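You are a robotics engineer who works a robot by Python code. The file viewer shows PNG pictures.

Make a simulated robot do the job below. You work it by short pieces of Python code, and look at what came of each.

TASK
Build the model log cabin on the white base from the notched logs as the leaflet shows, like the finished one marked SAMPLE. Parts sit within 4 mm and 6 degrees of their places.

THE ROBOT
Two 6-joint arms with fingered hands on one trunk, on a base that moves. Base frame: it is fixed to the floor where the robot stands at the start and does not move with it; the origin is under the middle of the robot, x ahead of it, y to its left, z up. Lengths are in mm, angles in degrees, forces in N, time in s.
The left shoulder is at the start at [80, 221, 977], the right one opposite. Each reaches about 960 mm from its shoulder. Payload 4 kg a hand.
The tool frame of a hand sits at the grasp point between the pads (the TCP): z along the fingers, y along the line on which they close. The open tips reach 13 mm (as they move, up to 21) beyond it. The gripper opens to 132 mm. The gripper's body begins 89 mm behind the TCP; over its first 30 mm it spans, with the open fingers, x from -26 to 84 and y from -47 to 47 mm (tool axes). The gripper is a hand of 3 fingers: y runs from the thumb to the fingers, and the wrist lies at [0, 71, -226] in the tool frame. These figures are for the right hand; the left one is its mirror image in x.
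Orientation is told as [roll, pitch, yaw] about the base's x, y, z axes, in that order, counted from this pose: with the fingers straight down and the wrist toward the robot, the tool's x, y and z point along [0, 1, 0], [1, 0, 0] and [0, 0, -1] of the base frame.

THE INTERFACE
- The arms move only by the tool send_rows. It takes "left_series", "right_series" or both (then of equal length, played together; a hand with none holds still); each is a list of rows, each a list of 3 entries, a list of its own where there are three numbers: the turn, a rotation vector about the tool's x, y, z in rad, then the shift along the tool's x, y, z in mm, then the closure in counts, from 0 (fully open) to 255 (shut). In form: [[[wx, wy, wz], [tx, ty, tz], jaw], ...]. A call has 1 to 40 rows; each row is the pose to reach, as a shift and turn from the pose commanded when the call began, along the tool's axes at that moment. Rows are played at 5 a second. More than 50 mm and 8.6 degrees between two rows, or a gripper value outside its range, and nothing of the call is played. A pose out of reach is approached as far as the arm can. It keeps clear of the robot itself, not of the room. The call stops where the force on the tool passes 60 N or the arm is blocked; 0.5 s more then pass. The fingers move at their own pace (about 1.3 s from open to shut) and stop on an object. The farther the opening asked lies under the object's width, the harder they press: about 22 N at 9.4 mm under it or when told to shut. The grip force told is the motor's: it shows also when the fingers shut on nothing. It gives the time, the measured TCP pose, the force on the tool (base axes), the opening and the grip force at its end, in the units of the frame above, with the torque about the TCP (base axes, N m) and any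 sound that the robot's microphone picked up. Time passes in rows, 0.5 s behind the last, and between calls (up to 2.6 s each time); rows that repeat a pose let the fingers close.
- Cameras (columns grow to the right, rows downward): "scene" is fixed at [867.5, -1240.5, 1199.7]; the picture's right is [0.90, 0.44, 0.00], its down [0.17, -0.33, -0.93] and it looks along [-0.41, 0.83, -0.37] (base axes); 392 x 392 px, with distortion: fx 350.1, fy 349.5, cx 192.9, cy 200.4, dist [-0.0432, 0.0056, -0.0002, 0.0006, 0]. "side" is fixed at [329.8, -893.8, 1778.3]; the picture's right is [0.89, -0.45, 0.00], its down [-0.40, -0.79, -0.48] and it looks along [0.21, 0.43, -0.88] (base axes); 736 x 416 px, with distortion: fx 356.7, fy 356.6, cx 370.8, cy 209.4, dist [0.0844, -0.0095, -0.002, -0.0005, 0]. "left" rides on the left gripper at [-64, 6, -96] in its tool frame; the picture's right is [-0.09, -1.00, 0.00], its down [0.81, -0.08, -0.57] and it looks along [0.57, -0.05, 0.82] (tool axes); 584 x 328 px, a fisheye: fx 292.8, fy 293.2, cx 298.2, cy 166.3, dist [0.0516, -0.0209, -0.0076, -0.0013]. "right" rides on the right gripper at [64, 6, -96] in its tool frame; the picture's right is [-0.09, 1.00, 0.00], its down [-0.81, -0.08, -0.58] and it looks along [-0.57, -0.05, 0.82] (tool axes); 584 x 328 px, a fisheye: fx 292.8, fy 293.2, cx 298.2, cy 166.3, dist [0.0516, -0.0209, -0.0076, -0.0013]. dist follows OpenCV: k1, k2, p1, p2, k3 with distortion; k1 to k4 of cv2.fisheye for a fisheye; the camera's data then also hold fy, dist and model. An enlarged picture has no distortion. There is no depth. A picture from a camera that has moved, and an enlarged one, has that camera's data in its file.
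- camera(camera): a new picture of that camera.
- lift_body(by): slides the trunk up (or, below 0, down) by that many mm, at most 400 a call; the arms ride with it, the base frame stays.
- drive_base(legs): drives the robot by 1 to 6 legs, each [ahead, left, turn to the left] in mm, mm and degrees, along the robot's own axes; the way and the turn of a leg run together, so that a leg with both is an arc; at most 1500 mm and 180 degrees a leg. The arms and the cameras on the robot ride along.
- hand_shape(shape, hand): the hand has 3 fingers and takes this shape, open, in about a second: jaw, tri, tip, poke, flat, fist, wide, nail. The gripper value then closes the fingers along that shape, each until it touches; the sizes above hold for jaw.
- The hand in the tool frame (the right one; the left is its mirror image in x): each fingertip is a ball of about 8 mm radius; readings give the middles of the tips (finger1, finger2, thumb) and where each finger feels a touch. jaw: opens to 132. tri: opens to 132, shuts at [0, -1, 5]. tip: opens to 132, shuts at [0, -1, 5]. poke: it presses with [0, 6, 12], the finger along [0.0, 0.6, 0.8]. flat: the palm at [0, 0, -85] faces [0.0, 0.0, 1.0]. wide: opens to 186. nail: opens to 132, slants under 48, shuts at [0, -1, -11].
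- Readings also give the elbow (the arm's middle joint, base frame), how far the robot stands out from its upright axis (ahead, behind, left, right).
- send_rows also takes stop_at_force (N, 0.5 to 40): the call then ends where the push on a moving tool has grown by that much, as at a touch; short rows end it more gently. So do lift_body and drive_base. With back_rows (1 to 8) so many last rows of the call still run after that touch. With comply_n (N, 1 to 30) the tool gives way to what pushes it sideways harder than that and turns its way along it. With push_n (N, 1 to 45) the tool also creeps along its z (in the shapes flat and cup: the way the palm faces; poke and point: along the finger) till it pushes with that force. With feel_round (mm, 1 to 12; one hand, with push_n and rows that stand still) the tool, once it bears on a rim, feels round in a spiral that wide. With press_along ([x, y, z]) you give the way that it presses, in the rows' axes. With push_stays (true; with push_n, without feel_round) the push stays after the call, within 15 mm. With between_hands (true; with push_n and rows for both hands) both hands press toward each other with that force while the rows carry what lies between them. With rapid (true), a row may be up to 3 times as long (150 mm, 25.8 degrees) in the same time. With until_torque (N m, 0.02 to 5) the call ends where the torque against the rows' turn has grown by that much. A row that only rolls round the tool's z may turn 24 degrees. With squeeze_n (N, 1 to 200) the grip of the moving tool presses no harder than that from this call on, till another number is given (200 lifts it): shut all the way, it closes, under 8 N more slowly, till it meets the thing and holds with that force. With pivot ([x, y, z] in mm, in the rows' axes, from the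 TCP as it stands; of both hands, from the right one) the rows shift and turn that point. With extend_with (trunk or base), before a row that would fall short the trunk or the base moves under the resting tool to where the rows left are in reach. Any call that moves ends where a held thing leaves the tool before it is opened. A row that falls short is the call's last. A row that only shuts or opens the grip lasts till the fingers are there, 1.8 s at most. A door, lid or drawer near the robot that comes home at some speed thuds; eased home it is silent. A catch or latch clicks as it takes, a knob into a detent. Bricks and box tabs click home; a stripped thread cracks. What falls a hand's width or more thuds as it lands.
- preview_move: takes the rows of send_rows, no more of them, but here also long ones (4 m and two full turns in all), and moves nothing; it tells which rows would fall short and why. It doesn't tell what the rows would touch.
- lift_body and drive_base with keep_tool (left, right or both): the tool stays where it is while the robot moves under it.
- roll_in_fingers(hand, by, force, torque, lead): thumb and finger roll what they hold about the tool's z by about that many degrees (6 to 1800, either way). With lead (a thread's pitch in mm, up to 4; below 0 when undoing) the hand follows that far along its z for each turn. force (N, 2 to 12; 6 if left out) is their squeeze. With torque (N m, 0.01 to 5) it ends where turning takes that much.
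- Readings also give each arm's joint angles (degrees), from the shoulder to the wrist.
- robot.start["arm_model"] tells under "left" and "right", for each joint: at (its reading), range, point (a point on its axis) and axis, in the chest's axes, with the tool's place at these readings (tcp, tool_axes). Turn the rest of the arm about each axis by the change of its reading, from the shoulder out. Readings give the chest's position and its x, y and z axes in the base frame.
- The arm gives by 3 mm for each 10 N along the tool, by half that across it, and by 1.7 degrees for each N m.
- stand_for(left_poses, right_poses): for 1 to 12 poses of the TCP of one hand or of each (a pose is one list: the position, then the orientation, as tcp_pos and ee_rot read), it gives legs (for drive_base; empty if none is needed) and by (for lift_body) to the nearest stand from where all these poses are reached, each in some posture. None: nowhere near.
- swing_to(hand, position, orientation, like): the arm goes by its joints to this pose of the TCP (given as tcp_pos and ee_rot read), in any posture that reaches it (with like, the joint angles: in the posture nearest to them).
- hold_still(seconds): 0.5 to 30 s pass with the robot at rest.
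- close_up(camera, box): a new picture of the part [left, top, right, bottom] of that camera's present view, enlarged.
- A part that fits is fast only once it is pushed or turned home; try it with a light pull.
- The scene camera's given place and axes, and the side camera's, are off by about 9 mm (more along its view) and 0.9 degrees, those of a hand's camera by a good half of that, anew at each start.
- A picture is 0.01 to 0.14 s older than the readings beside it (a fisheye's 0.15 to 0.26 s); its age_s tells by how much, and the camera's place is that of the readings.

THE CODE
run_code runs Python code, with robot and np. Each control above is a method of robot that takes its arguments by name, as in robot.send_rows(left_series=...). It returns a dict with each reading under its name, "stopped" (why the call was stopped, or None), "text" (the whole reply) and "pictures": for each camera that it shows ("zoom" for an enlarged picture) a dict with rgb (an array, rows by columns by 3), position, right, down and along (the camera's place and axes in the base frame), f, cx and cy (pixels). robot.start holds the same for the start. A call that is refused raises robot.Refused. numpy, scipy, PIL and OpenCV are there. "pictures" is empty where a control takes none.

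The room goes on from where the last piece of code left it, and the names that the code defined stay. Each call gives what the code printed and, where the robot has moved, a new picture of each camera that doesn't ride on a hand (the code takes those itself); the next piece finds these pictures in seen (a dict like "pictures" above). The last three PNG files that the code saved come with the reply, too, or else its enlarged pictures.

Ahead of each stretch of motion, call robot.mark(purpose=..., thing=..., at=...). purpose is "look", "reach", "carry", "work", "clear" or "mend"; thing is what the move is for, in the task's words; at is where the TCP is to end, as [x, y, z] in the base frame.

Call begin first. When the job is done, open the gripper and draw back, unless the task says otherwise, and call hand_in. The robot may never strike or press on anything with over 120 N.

Request:
begin()

```text
The code runs in /workdir/runs/start0.
time_s: 0.0
left_tcp_pos: [532.6, 685.6, 542.6]
left_ee_rot: [21.5, -19.5, -3.8]
left_wrist_force: [0.5, 0.4, -0.3]
left_ft_torque: [0.0, 0.02, -0.01]
left_grip_width: 131.9
left_gripper_force: 0.0
left_shape: jaw
left_fingertips: [[-12.1, 74.0, 5.5], [12.3, 74.0, 4.5], [0.1, -74.7, 4.1]]
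left_joint angles: [41.0, 35.3, 0.0, 73.3, -29.1, -109.9, -43.6]
left_elbow: [269.5, 383.6, 691.2]
right_tcp_pos: [228.7, -344.9, 1033.4]
right_ee_rot: [0.0, 0.0, 0.0]
right_wrist_force: [-0.1, 0.3, -0.1]
right_ft_torque: [0.0, -0.05, -0.02]
right_grip_width: 131.9
right_gripper_force: 0.0
right_shape: jaw
right_fingertips: [[12.3, 74.1, 5.4], [-11.9, 73.7, 5.9], [0.3, -74.5, 4.6]]
right_joint angles: [30.1, 78.4, 0.0, 129.2, 20.8, 115.0, -14.8]
right_elbow: [404.2, -408.5, 939.4]
trunk travel left (down, up): [-229.0, 611.0]
robot x, y, heading: [-0.0, 1.7, 0.1]
stands out: [615.0, 290.0, 705.0, 484.0]
chest position: [2.9, 1.3, 976.7]
chest axes: [[1.0, 0.0, -0.0027], [0.0, 1.0, -0.0004], [0.0027, 0.0004, 1.0]]
at 0 s; pictures: scene, side
```

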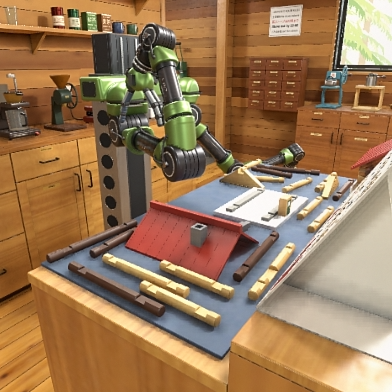

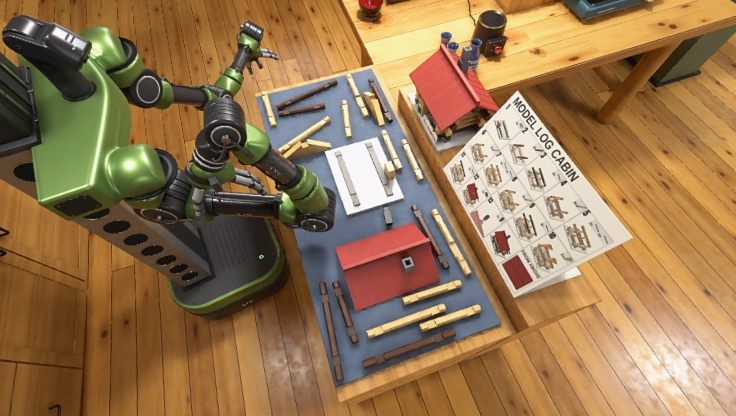

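```python
from PIL import Image
import cv2, json
print(robot.start.keys())
for k,v in robot.start['pictures'].items():
    print(k, {a:(b if a!='rgb' else b.shape) for a,b in v.items()})
print(robot.start['arm_model'])
def save(p,name):
    Image.fromarray(p['rgb'] if isinstance(p,dict) else p).save(name)
r=robot.close_up(camera='side',box=[430,80,650,310])
p=r['pictures']['zoom']; print({a:(b if a!='rgb' else b.shape) for a,b in p.items()})
save(p,'a.png')
r=robot.close_up(camera='side',box=[250,60,450,240]); save(r['pictures']['zoom'],'b.png')
r=robot.close_up(camera='side',box=[300,190,520,400]); save(r['pictures']['zoom'],'c.png')
```

```text
dict_keys(['stopped', 'text', 'time_s', 'left_tcp_pos', 'left_ee_rot', 'left_wrist_force', 'left_ft_torque', 'left_grip_width', 'left_gripper_force', 'left_shape', 'left_fingertips', 'left_joint angles', 'left_elbow', 'right_tcp_pos', 'right_ee_rot', 'right_wrist_force', 'right_ft_torque', 'right_grip_width', 'right_gripper_force', 'right_shape', 'right_fingertips', 'right_joint angles', 'right_elbow', 'trunk travel left (down, up)', 'robot x, y, heading', 'stands out', 'chest position', 'chest axes', 'pictures', 'arm_model'])
scene {'position': array([  867.5, -1240.5,  1199.7]), 'right': array([0.8956, 0.4448, 0.    ]), 'down': array([ 0.1653, -0.3328, -0.9284]), 'along': array([-0.413 ,  0.8315, -0.3715]), 'f': 350.1, 'cx': 192.9, 'cy': 200.4, 'fy': 349.5, 'dist': array([-0.0432,  0.0056, -0.0002,  0.0006,  0.    ]), 'model': 'radial', 'age_s': 0.016, 'rgb': (392, 392, 3)}
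right {'position': array([ 235.2, -281.9, 1129.7]), 'right': array([ 0.9957, -0.0926, -0.0022]), 'down': array([-0.0744, -0.814 ,  0.5761]), 'along': array([-0.0552, -0.5735, -0.8173]), 'f': 292.8, 'cx': 298.2, 'cy': 166.3, 'fy': 293.2, 'dist': array([ 0.0516, -0.0209, -0.0076, -0.0013]), 'model': 'fisheye', 'age_s': 0.228, 'rgb': (328, 584, 3)}
left {'position': array([509.2, 592.7, 606.7]), 'right': array([-0.931 , -0.0239, -0.3641]), 'down': array([-0.312 ,  0.5695,  0.7605]), 'along': array([ 0.1892,  0.8216, -0.5377]), 'f': 292.8, 'cx': 298.2, 'cy': 166.3, 'fy': 293.2, 'dist': array([ 0.0516, -0.0209, -0.0076, -0.0013]), 'model': 'fisheye', 'age_s': 0.201, 'rgb': (328, 584, 3)}
side {'position': array([ 329.8, -893.8, 1778.3]), 'right': array([ 0.8933, -0.4496,  0.    ]), 'down': array([-0.3951, -0.7851, -0.4769]), 'along': array([ 0.2144,  0.426 , -0.879 ]), 'f': 356.7, 'cx': 370.8, 'cy': 209.4, 'fy': 356.6, 'dist': array([ 0.0844, -0.0095, -0.002 , -0.0005,  0.    ]), 'model': 'radial', 'age_s': 0.036, 'rgb': (416, 736, 3)}
{'left': {'at': [40.96, 35.27, 0.0, 73.3, -29.07, -109.92, -43.61], 'range': [[-107.0, 107.0], [-66.0, 124.0], [0.0, 0.0], [2.0, 147.0], [-164.0, 164.0], [-115.0, 115.0], [-172.0, 172.0]], 'point': [[77.1, 220.4, 104.0], [77.4, 220.5, 0.4], [126.7, 263.1, -91.3], [265.1, 382.8, -283.2], [352.5, 458.8, -284.1], [518.8, 603.3, -209.5], [494.8, 624.6, -271.7]], 'axis': [[-0.0027, -0.0004, 1.0], [0.6555, -0.7552, 0.0015], [0.0, 0.0, 0.0], [0.6555, -0.7552, 0.0015], [-0.715, -0.6213, -0.3207], [0.6911, -0.5584, -0.459], [0.3433, -0.3052, 0.8882]], 'slides': [False, False, False, False, False, False, False], 'tcp': [529.0, 685.6, -430.9], 'tool_axes': [[-0.0617, 0.9364, 0.3456], [0.9386, -0.0633, 0.3391], [0.3394, 0.3453, -0.875]]}, 'right': {'at': [30.07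, 78.4, 0.0, 129.21, 20.8, 114.97, -14.83], 'range': [[-107.0, 107.0], [-66.0, 124.0], [0.0, 0.0], [2.0, 147.0], [-164.0, 164.0], [-115.0, 115.0], [-172.0, 172.0]], 'point': [[77.1, -221.2, 103.9], [77.4, -221.2, 0.3], [172.8, -276.4, -22.1], [401.9, -409.1, -37.1], [386.8, -400.6, 77.4], [293.0, -346.6, 283.2], [248.2, -346.6, 229.4]], 'axis': [[0.0027, 0.0004, -1.0], [-0.5011, -0.8654, -0.0017], [0.0, 0.0, 0.0], [-0.5011, -0.8654, -0.0017], [-0.4035, 0.2319, 0.8851], [-0.1967, -0.9667, 0.1637], [-0.6398, 0.0001, -0.7685]], 'slides': [False, False, False, False, False, False, False], 'tcp': [223.2, -346.6, 57.4], 'tool_axes': [[-0.0001, 1.0, 0.0001], [1.0, 0.0001, 0.0039], [0.0039, 0.0001, -1.0]]}}
{'position': array([ 329.8, -893.8, 1778.3]), 'right': array([ 0.8933, -0.4496,  0.    ]), 'down': array([-0.3951, -0.7851, -0.4769]), 'along': array([ 0.2144,  0.426 , -0.879 ]), 'f': 652.3, 'cx': 75.1, 'cy': 233.2, 'age_s': 0.036, 'rgb': (416, 736, 3)}
at 0 s; pictures: a.png, b.png, c.png
```

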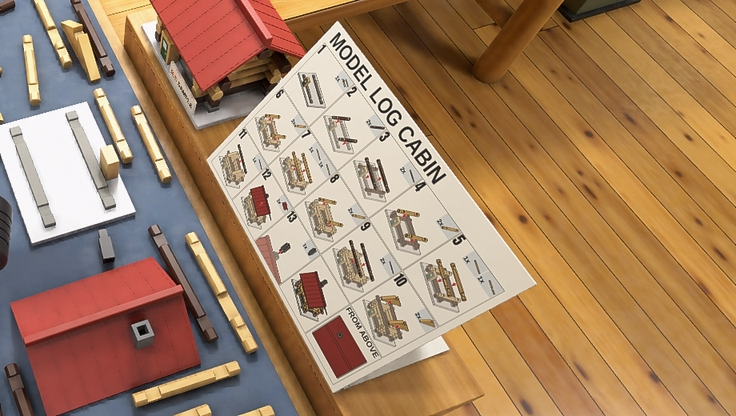

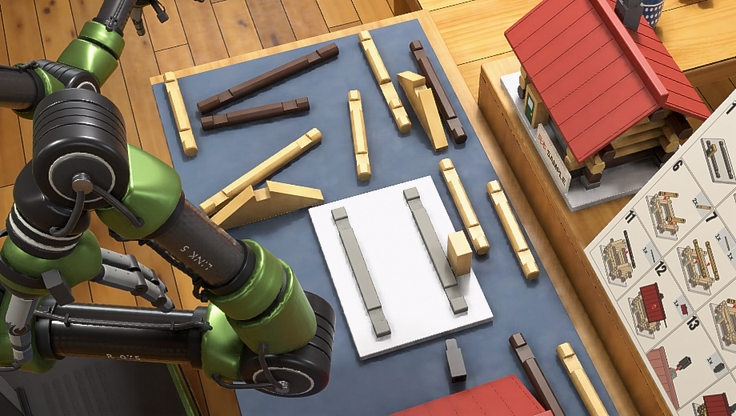

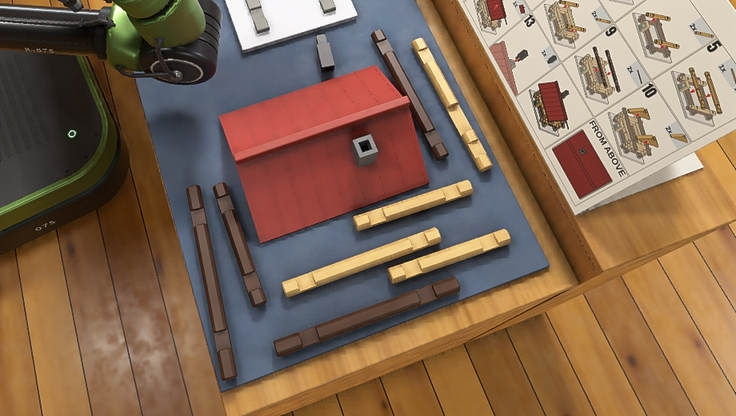

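```python
def zoom(cam,box):
    return robot.close_up(camera=cam,box=box)['pictures']['zoom']
def mosaic(cam, x0,y0,x1,y1, S=6):
    """undistorted mosaic in ideal pinhole; x0.. in ideal pixel coords of the cam"""
    base=robot.start['pictures'][cam]
    H,W=base['rgb'].shape[:2]
    f=base['f']*S; cx=(base['cx']-x0)*S; cy=(base['cy']-y0)*S
    out=np.zeros((int((y1-y0)*S),int((x1-x0)*S),3),np.uint8)
    tw,th=W/S,H/S
    for ty in np.arange(y0-5,y1+5,th*0.8):
        for tx in np.arange(x0-5,x1+5,tw*0.8):
            a=min(max(tx,0),W-tw); b=min(max(ty,0),H-th)
            p=zoom(cam,[float(a),float(b),float(a+tw),float(b+th)])
            s=f/p['f']
            M=np.array([[s,0,cx-s*p['cx']],[0,s,cy-s*p['cy']]])
            w=cv2.warpAffine(p['rgb'],M,(out.shape[1],out.shape[0]),flags=cv2.INTER_CUBIC)
            m=cv2.warpAffine(np.ones((H,W),np.uint8),M,(out.shape[1],out.shape[0]),flags=cv2.INTER_NEAREST)
            m=cv2.erode(m,np.ones((7,7),np.uint8))
            out[m>0]=w[m>0]
    d=dict(p); d.update(rgb=out,f=f,cx=cx,cy=cy)
    return d
L=mosaic('side',430,80,640,310)
print(L['rgb'].shape)
save(L,'a.png')
```

```text
(1380, 1260, 3)
at 0 s; pictures: a.png
```

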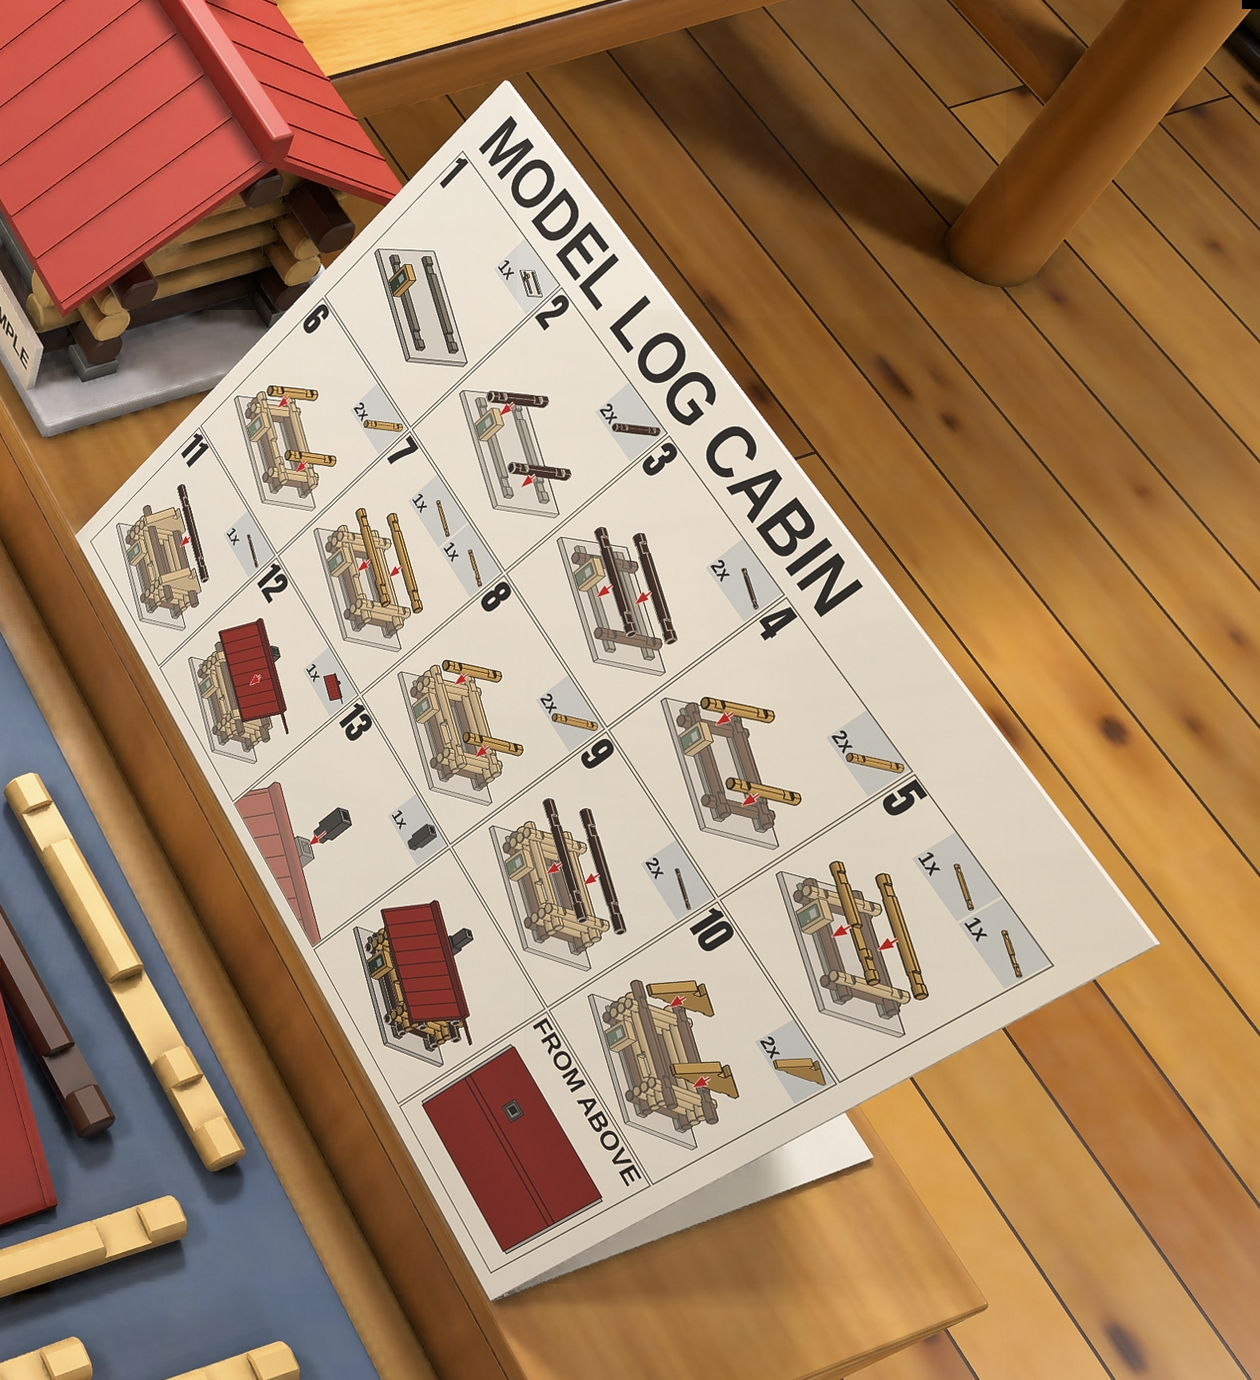

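```python
src=np.float32([[505,81],[1159,943],[494,1299],[76,540]])
Wd,Hd=2700,2000
Hm=cv2.getPerspectiveTransform(src,np.float32([[0,0],[Wd,0],[Wd,Hd],[0,Hd]]))
LF=cv2.warpPerspective(L['rgb'],Hm,(Wd,Hd),flags=cv2.INTER_CUBIC)
save(LF[200:1400,0:1650],'a.png')
save(LF[200:1400,1050:2700],'b.png')
save(LF[1350:2000,:],'c.png')
```

```text
at 0 s; pictures: a.png, b.png
```

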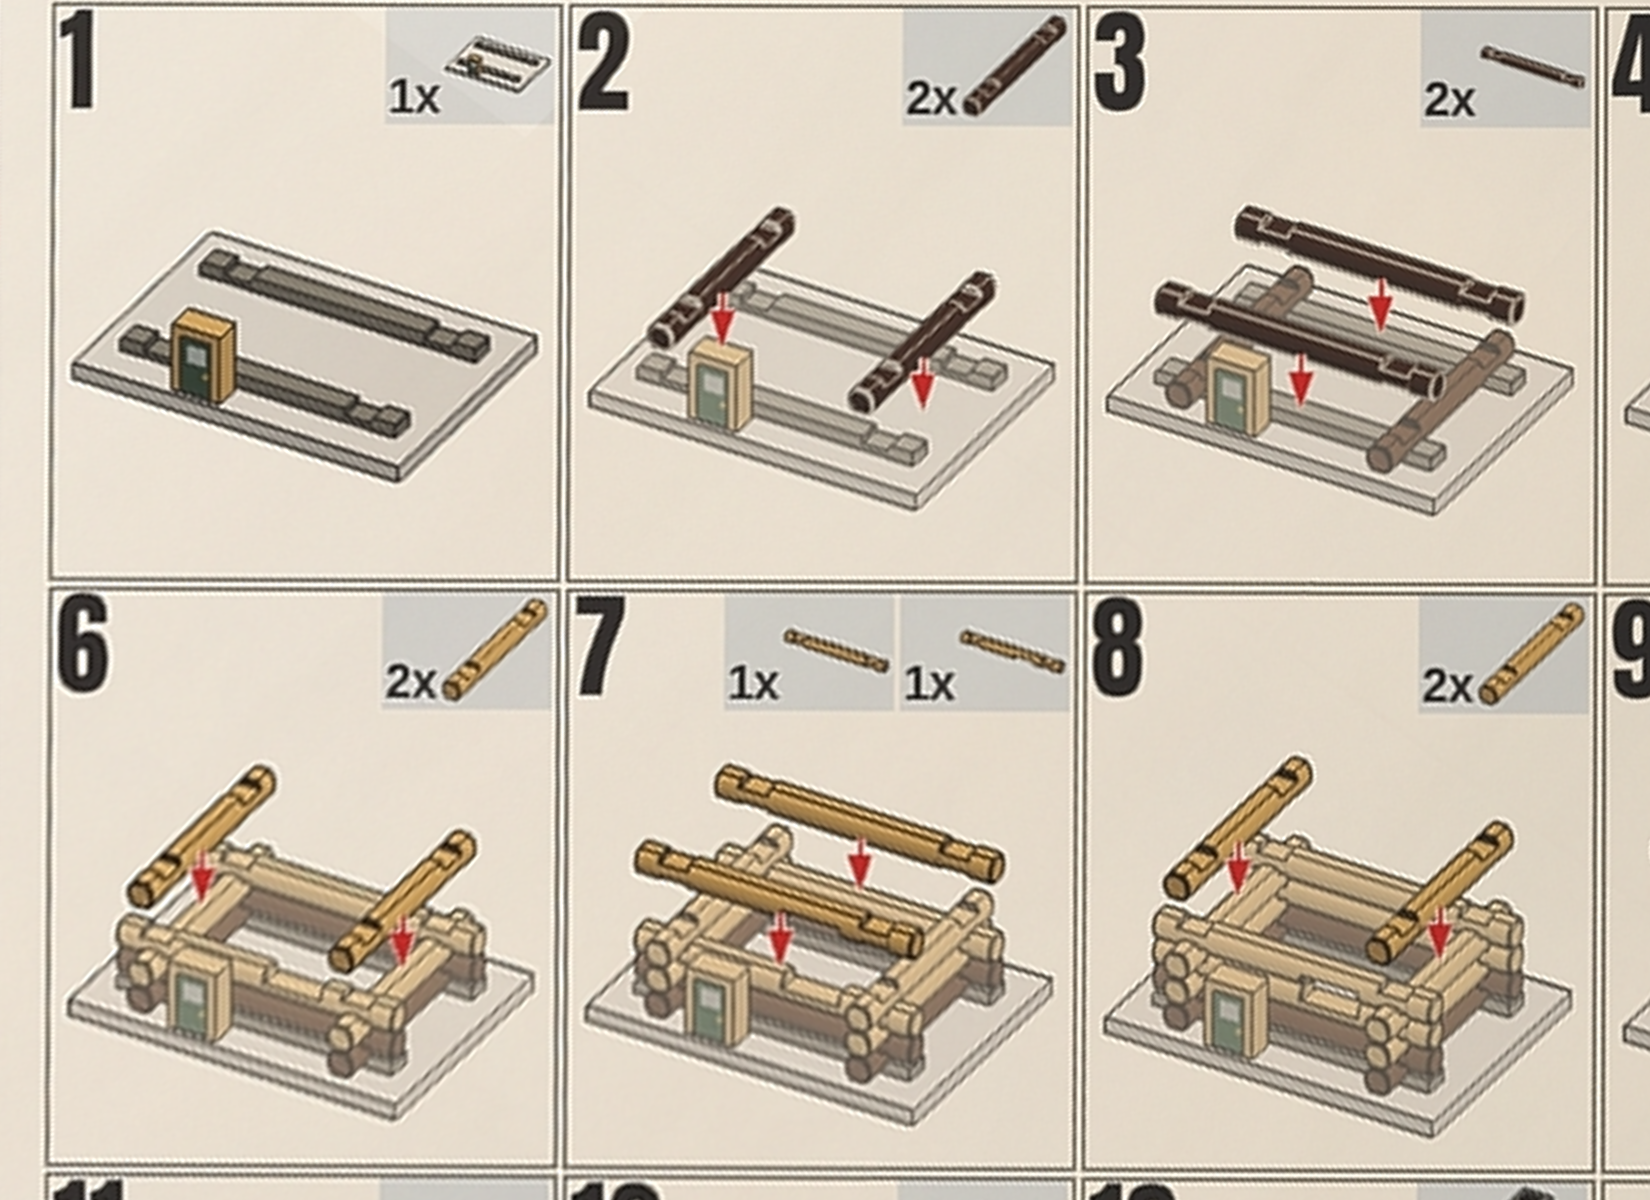

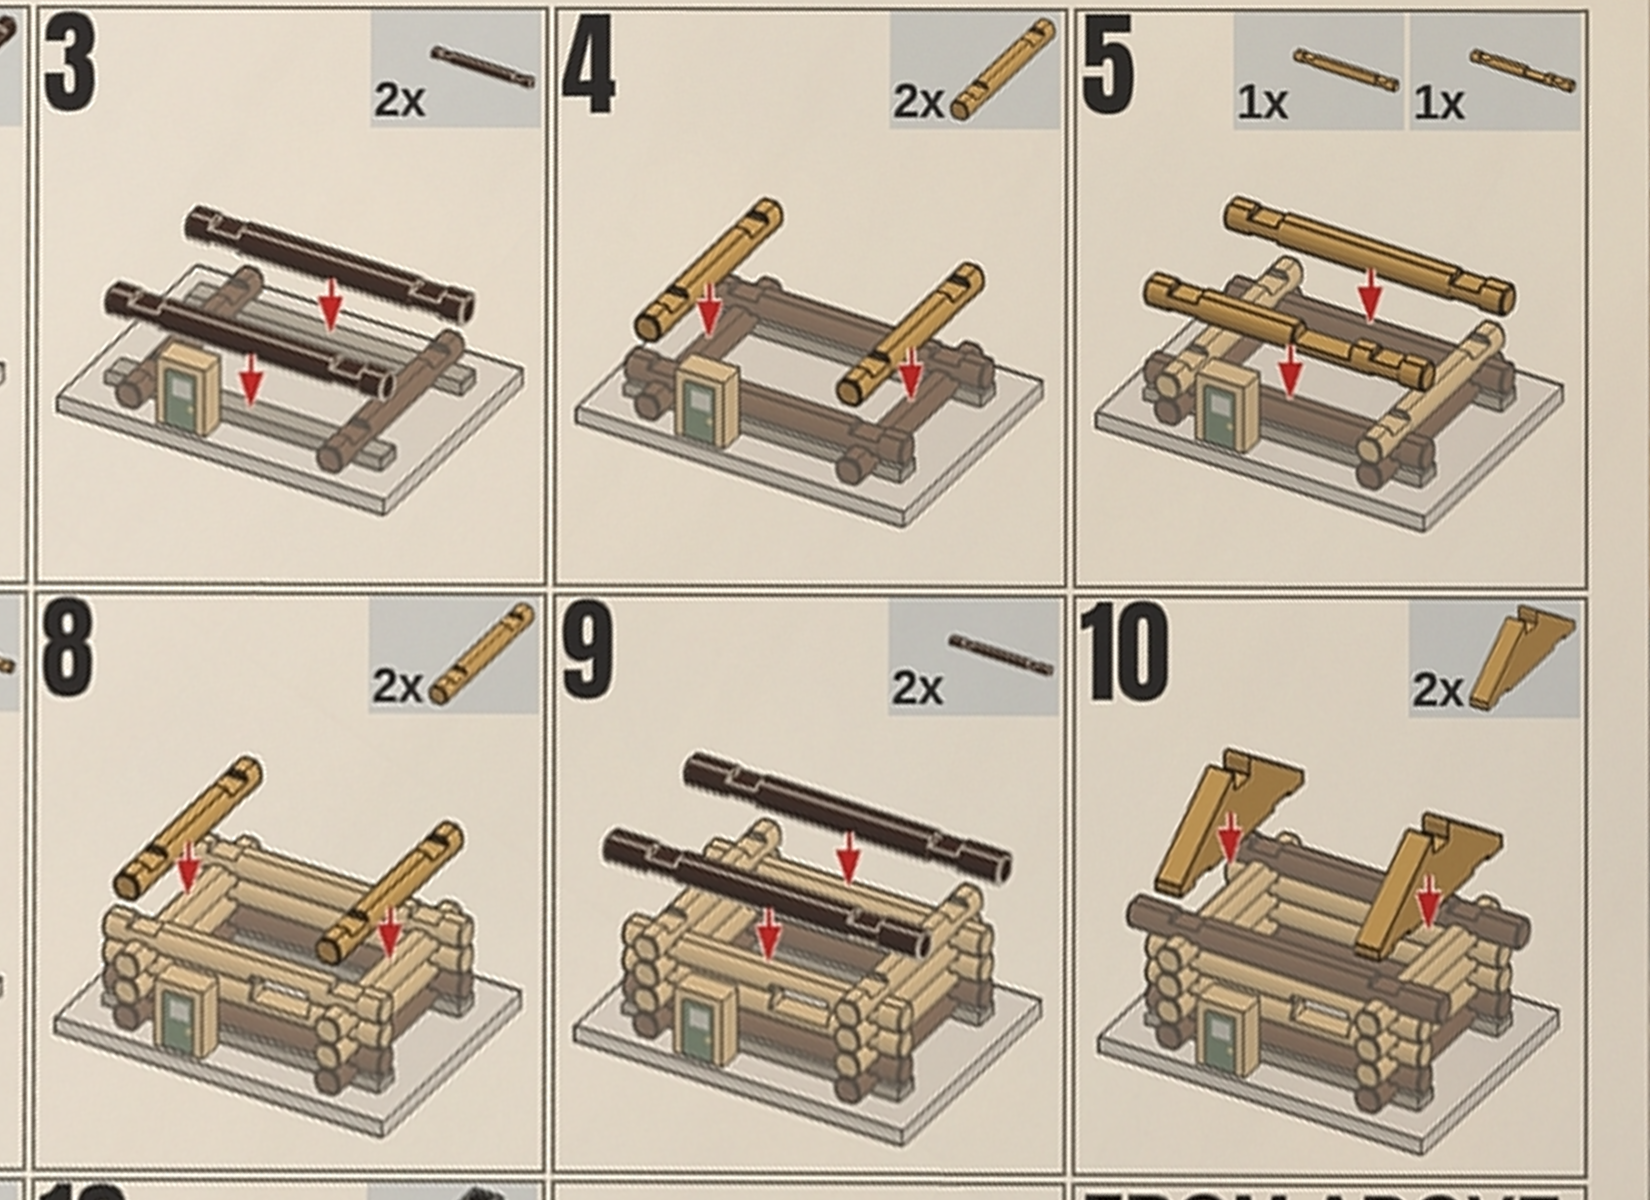

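View /workdir/runs/start0/c.png

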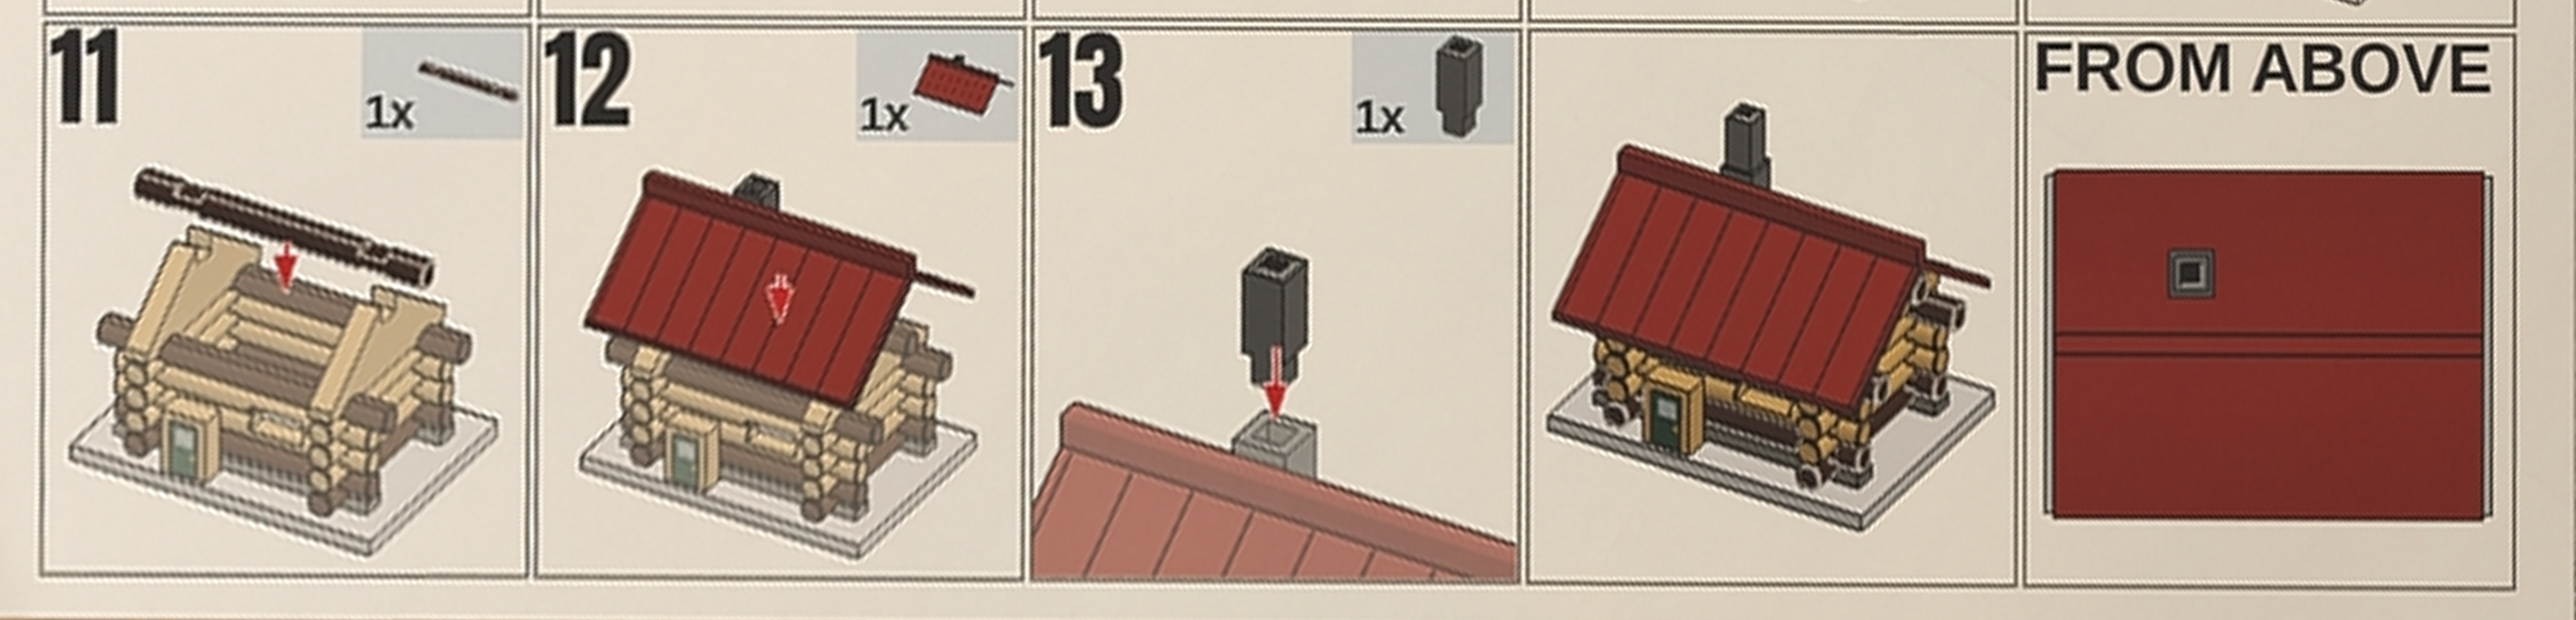

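```python
T1=mosaic('side',250,60,450,235)
save(T1,'a.png')
T2=mosaic('side',305,195,515,400)
save(T2,'b.png')
```

```text
at 0 s; pictures: a.png, b.png
```

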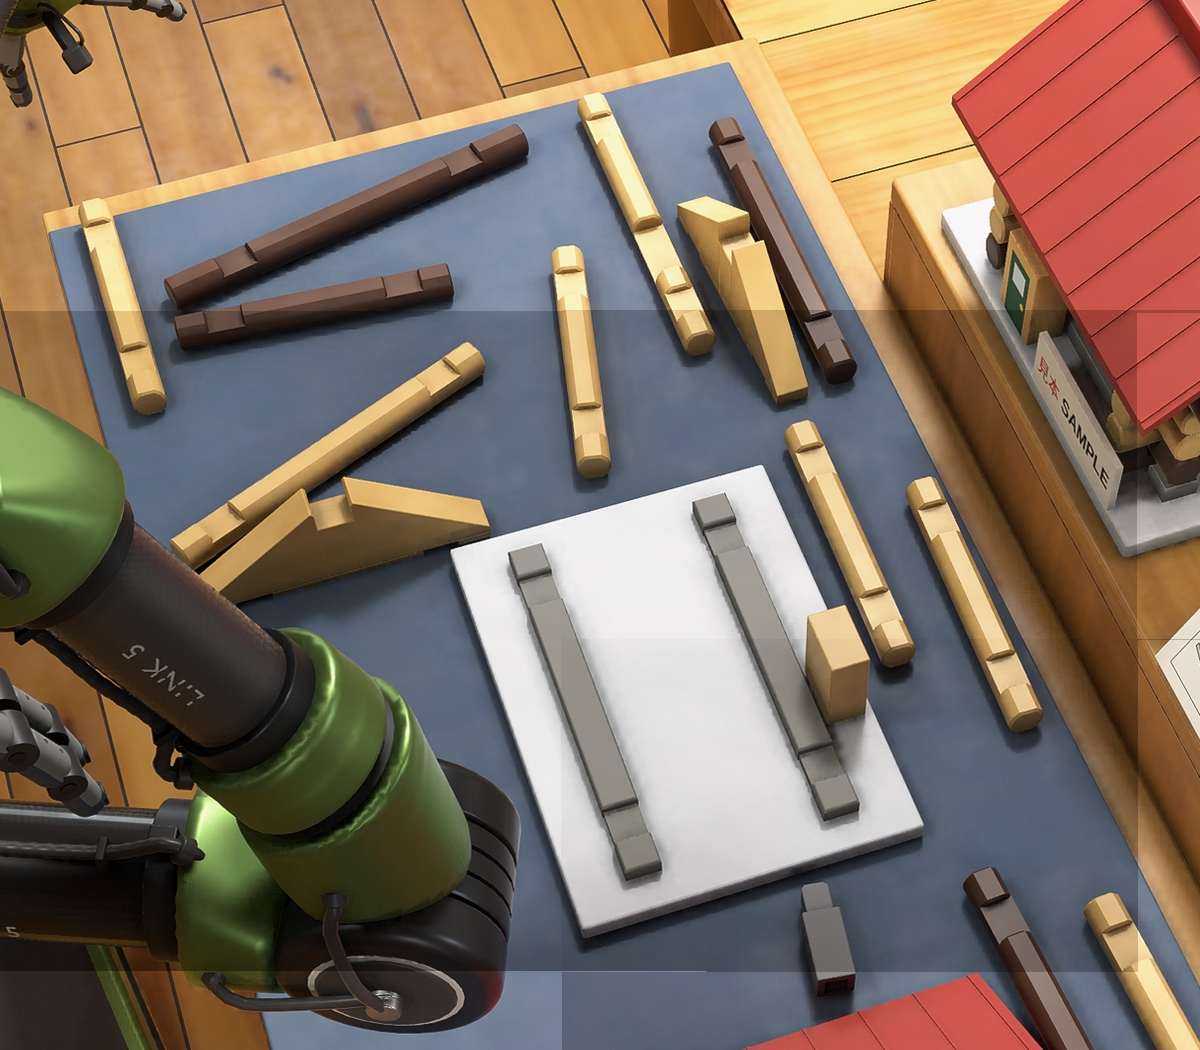

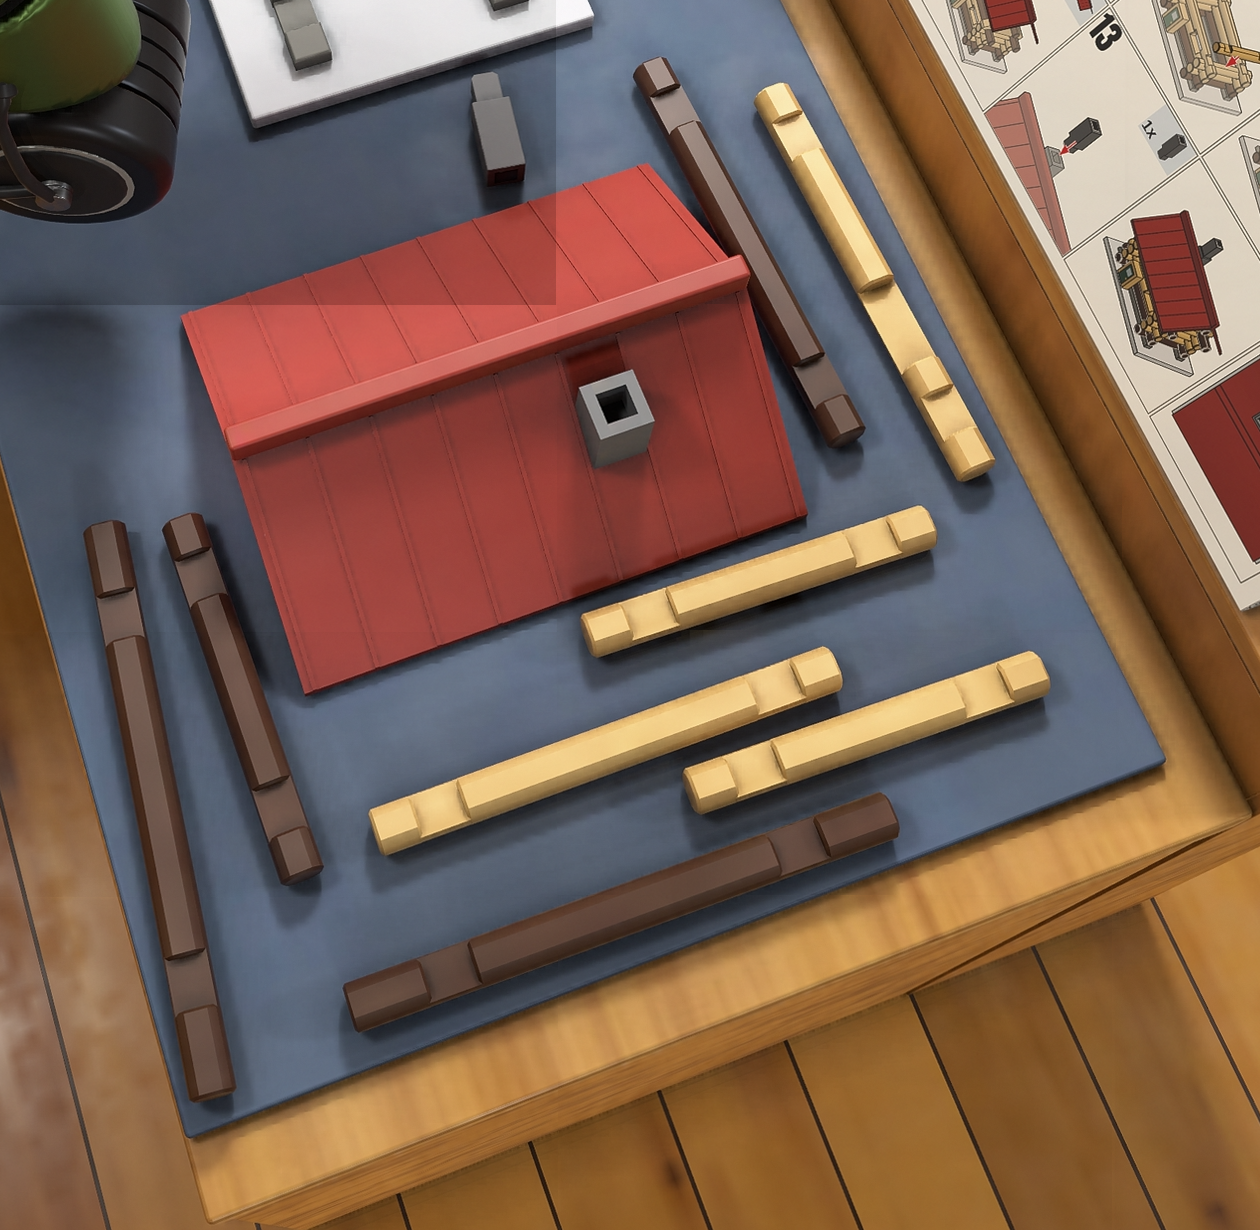

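```python
S1=mosaic('scene',25,145,392,370,S=6)
print(S1['rgb'].shape)
save(S1['rgb'][:,:1500],'a.png')
save(S1['rgb'][0:700,1000:],'b.png')
save(np.vstack([robot.start['pictures']['left']['rgb'],robot.start['pictures']['right']['rgb']]),'c.png')
```

```text
(1350, 2202, 3)
at 0 s; pictures: a.png, b.png, c.png
```

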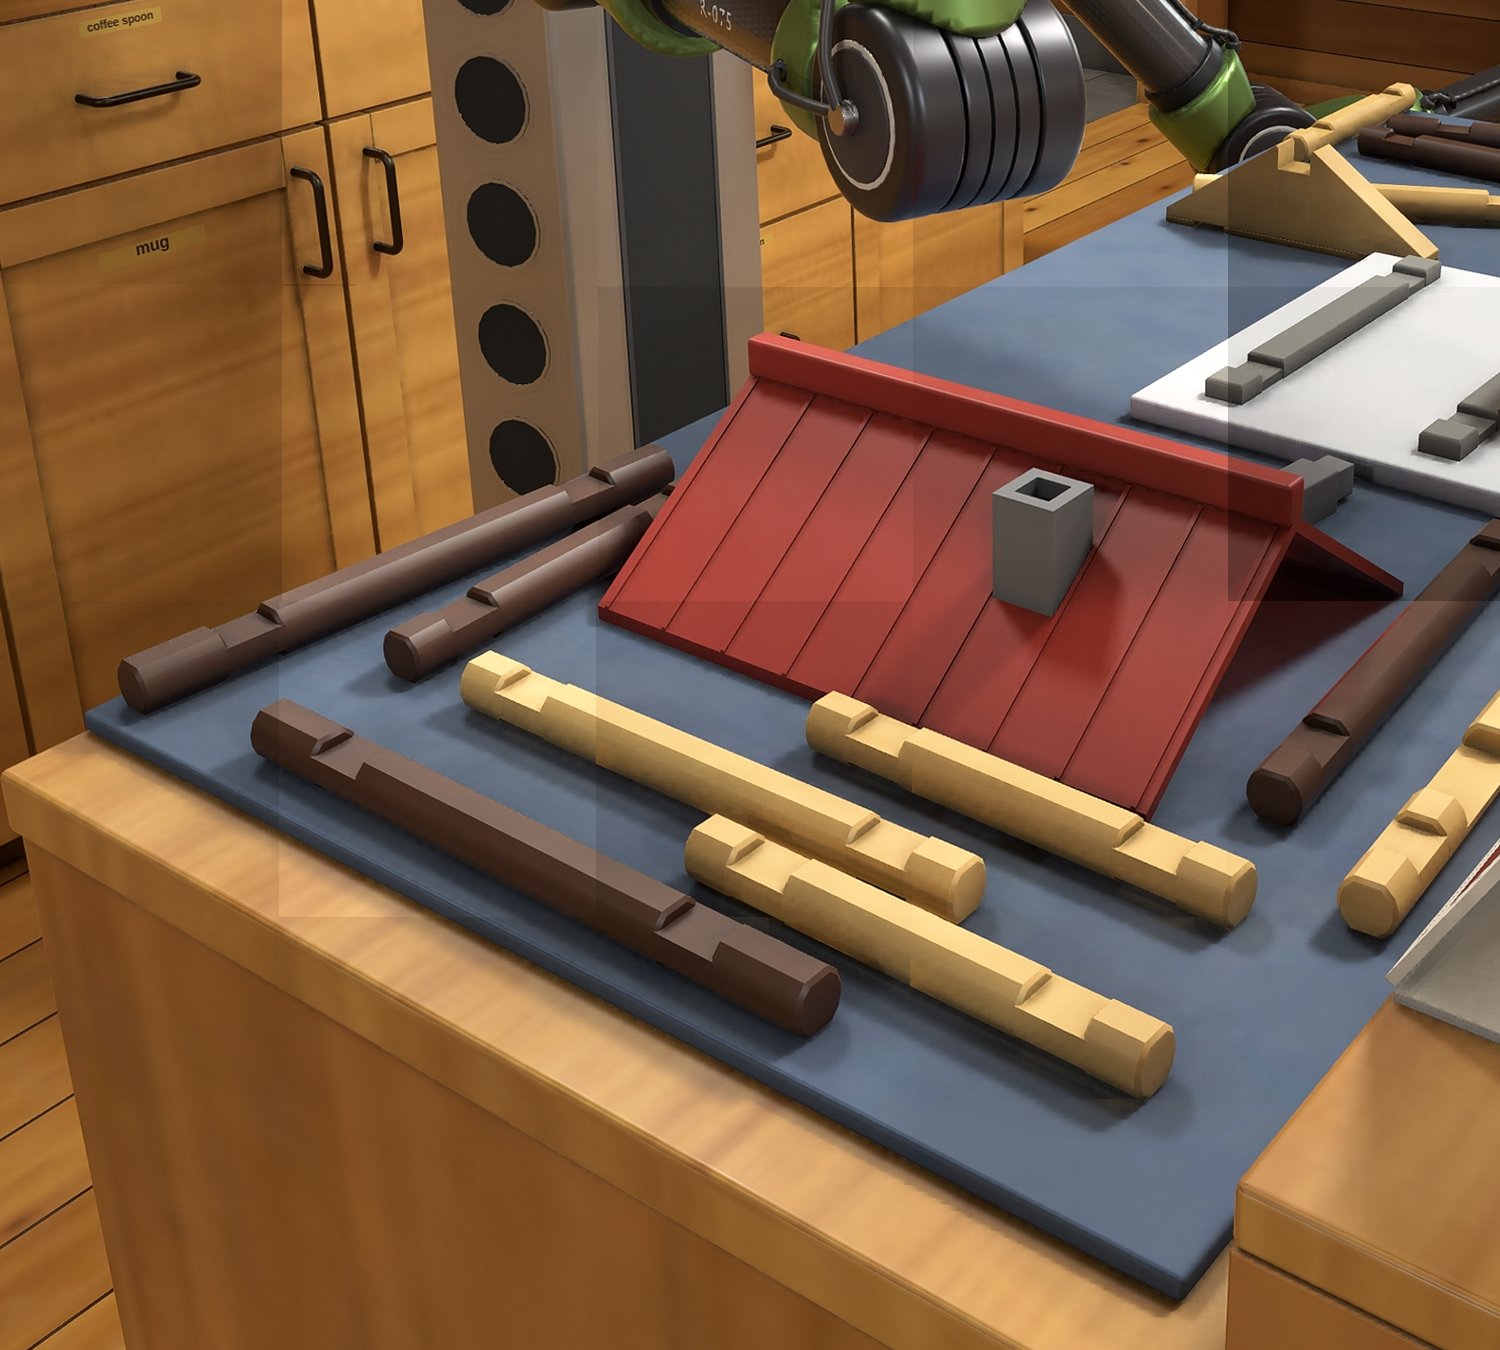

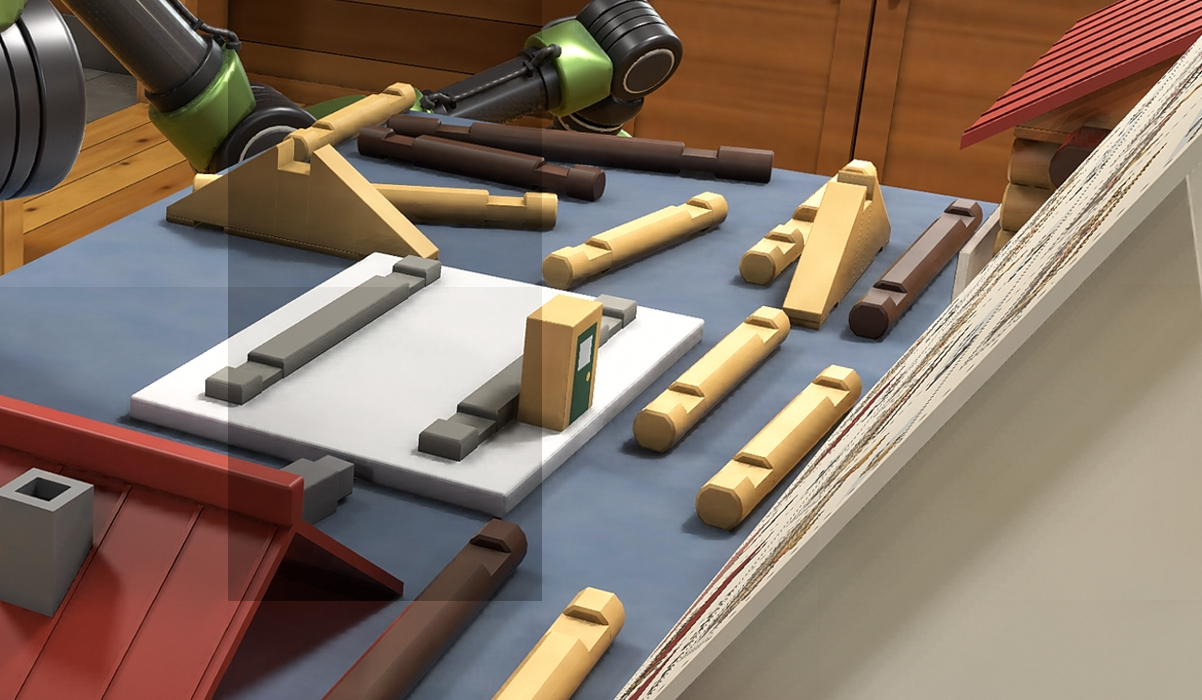

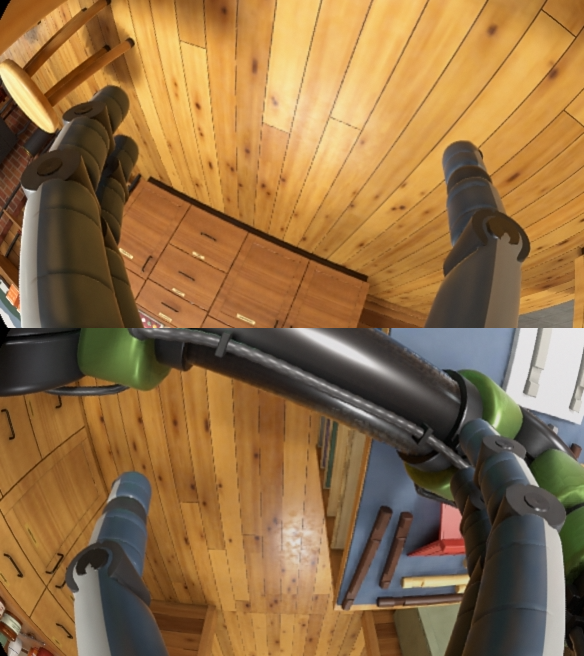

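```python
from scipy.spatial.transform import Rotation as Rot
from scipy.optimize import least_squares
np.set_printoptions(precision=1,suppress=True,linewidth=160)
def camR(p):
    R=np.array([p['right'],p['down'],p['along']],float)
    u,s,vt=np.linalg.svd(R); return u@vt
def ray(p,uv):
    uv=np.asarray(uv,float)
    if p.get('model')=='fisheye':
        K=np.array([[p['f'],0,p['cx']],[0,p['fy'],p['cy']],[0,0,1]])
        n=cv2.fisheye.undistortPoints(uv.reshape(1,1,2),K,np.array(p['dist'],float)).ravel()
    elif p.get('model')=='radial':
        K=np.array([[p['f'],0,p['cx']],[0,p['fy'],p['cy']],[0,0,1]])
        n=cv2.undistortPoints(uv.reshape(1,1,2),K,np.array(p['dist'],float)).ravel()
    else:
        n=np.array([(uv[0]-p['cx'])/p['f'],(uv[1]-p['cy'])/p['f']])
    d=camR(p).T@np.array([n[0],n[1],1.]); return np.array(p['position'],float),d/np.linalg.norm(d)
def proj(p,X):
    X=np.asarray(X,float); sh=X.shape[:-1]; X=X.reshape(-1,3)
    c=(X-np.array(p['position'],float))@camR(p).T
    if p.get('model')=='fisheye':
        r=np.hypot(c[:,0],c[:,1]); th=np.arctan2(r,c[:,2]); k=p['dist']
        td=th*(1+k[0]*th**2+k[1]*th**4+k[2]*th**6+k[3]*th**8)
        s=td/np.maximum(r,1e-9)
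        uv=np.c_[p['f']*c[:,0]*s+p['cx'],p['fy']*c[:,1]*s+p['cy']]
    else:
        x=c[:,0]/c[:,2]; y=c[:,1]/c[:,2]
        if p.get('model')=='radial':
            k=p['dist']; r2=x*x+y*y; g=1+k[0]*r2+k[1]*r2**2+k[4]*r2**3
            x,y=x*g+2*k[2]*x*y+k[3]*(r2+2*x*x), y*g+k[2]*(r2+2*y*y)+2*k[3]*x*y
        uv=np.c_[p['f']*x+p['cx'],p.get('fy',p['f'])*y+p['cy']]
    return uv.reshape(sh+(2,))
def onz(p,uv,z):
    o,d=ray(p,uv); return o+d*(z-o[2])/d[2]
def tri(obs):
    A=np.zeros((3,3)); b=np.zeros(3); rs=[ray(p,uv) for p,uv in obs]
    for o,d in rs:
        M=np.eye(3)-np.outer(d,d); A+=M; b+=M@o
    X=np.linalg.solve(A,b)
    return X,[float(np.linalg.norm(np.cross(X-o,d))) for o,d in rs]
C={'matA':[(T2,(1164,762)),(S1,(1183,1283))],'matB':[(T2,(188,1135)),(S1,(85,712))],
'b1':[(T1,(584,931)),(S1,(1131,397))],'b2':[(T1,(922,824)),(S1,(1505,497))],'b3':[(T1,(763,465)),(S1,(1703,319))],'b4':[(T1,(451,549)),(S1,(1378,252))],
's1':[(T2,(578,388)),(S1,(1034,468))],'s2':[(T2,(633,370)),(S1,(1093,484))],'s3':[(T2,(655,418)),(S1,(1054,506))],'s4':[(T2,(599,437)),(S1,(993,489))],
'r1':[(T2,(305,692)),(S1,(599,606))],'r2':[(T2,(806,514)),(S1,(1147,812))],'r3':[(T2,(648,165)),(S1,(1403,585))],
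'door1':[(T1,(806,617)),(S1,(1560,292))],'door2':[(T1,(869,659)),(S1,(1572,328))],
}
for k,v in C.items(): print(k,*tri(v))
```

```text
matA [ 728.2 -874.6  791.1] [5.357971049764722, 5.357971049764675]
matB [ 276.5 -812.1  792.2] [8.113761777470673, 8.113761777470577]
b1 [ 503.6 -395.6  794.7] [9.87484711791621, 9.874847117916193]
b2 [ 691.2 -419.8  794.1] [8.038789092222546, 8.038789092222686]
b3 [ 730.3 -160.6  791.1] [9.517470822268809, 9.517470822268871]
b4 [ 542.8 -130.9  788.7] [11.510600030695482, 11.510600030695652]
s1 [ 562.9 -622.1  867.5] [7.959239522947862, 7.95923952294784]
s2 [ 588.8 -626.4  868.6] [7.564587178008492, 7.564587178008461]
s3 [ 585.4 -651.3  870.4] [7.243471569116618, 7.243471569116517]
s4 [ 559.2 -647.1  869.4] [7.6039113782467265, 7.603911378246812]
r1 [ 398.7 -671.7  794.9] [8.226626111137616, 8.226626111137838]
r2 [ 645.3 -705.2  796.5] [7.047480191012897, 7.0474801910129194]
r3 [ 673.4 -510.4  791.4] [7.711312523340437, 7.711312523340387]
door1 [ 681.8 -303.7  846.4] [10.008676136442025, 10.008676136442107]
door2 [ 697.6 -343.5  846. ] [8.485204318110645, 8.485204318110728]
at 0 s; pictures: none, as the robot has not moved
```

```python
R1=zoom('right',[320,150,500,300]); R2=zoom('right',[470,0,584,100])
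print({k:v for k,v in R1.items() if k!='rgb'}); print({k:v for k,v in R2.items() if k!='rgb'})
save(cv2.resize(np.vstack([R1['rgb'],R2['rgb']]),None,fx=2,fy=2,interpolation=cv2.INTER_CUBIC),'a.png')
def ortho(p,z,xr,yr,s=1.0):
    # up = +x, left = +y
    xs=np.arange(xr[1],xr[0],-1/s); ys=np.arange(yr[1],yr[0],-1/s)
    X,Y=np.meshgrid(xs,ys,indexing='ij')
    uv=proj(p,np.dstack([X,Y,np.full_like(X,z)])).astype(np.float32)
    return cv2.remap(p['rgb'],uv[...,0],uv[...,1],cv2.INTER_CUBIC)
def grid(im,xr,yr,s,step=100):
    im=im.copy()
    for x in np.arange(np.ceil(xr[0]/step)*step,xr[1],step):
        r=int((xr[1]-x)*s); cv2.line(im,(0,r),(im.shape[1],r),(0,255,0),1); cv2.putText(im,str(int(x)),(2,r-2),0,0.5,(255,255,255),1)
    for y in np.arange(np.ceil(yr[0]/step)*step,yr[1],step):
        c=int((yr[1]-y)*s); cv2.line(im,(c,0),(c,im.shape[0]),(0,255,0),1); cv2.putText(im,str(int(y)),(c+2,14),0,0.5,(255,255,255),1)
    return im
SIDE0=mosaic('side',150,20,650,410,S=6)
xr=(150,1150); yr=(-950,400)
save(grid(ortho(SIDE0,800,xr,yr,1.4),xr,yr,1.4),'b.png')
```

```text
{'position': array([ 235.2, -281.9, 1129.7]), 'right': array([ 1. , -0.1, -0. ]), 'down': array([-0.1, -0.8,  0.6]), 'along': array([-0.1, -0.6, -0.8]), 'f': 731.5, 'cx': -54.8, 'cy': 104.2, 'age_s': 0.228}
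{'position': array([ 235.2, -281.9, 1129.7]), 'right': array([ 1. , -0.1, -0. ]), 'down': array([-0.1, -0.8,  0.6]), 'along': array([-0.1, -0.6, -0.8]), 'f': 535.7, 'cx': -356.1, 'cy': 633.4, 'age_s': 0.228}
at 0 s; pictures: b.png
```

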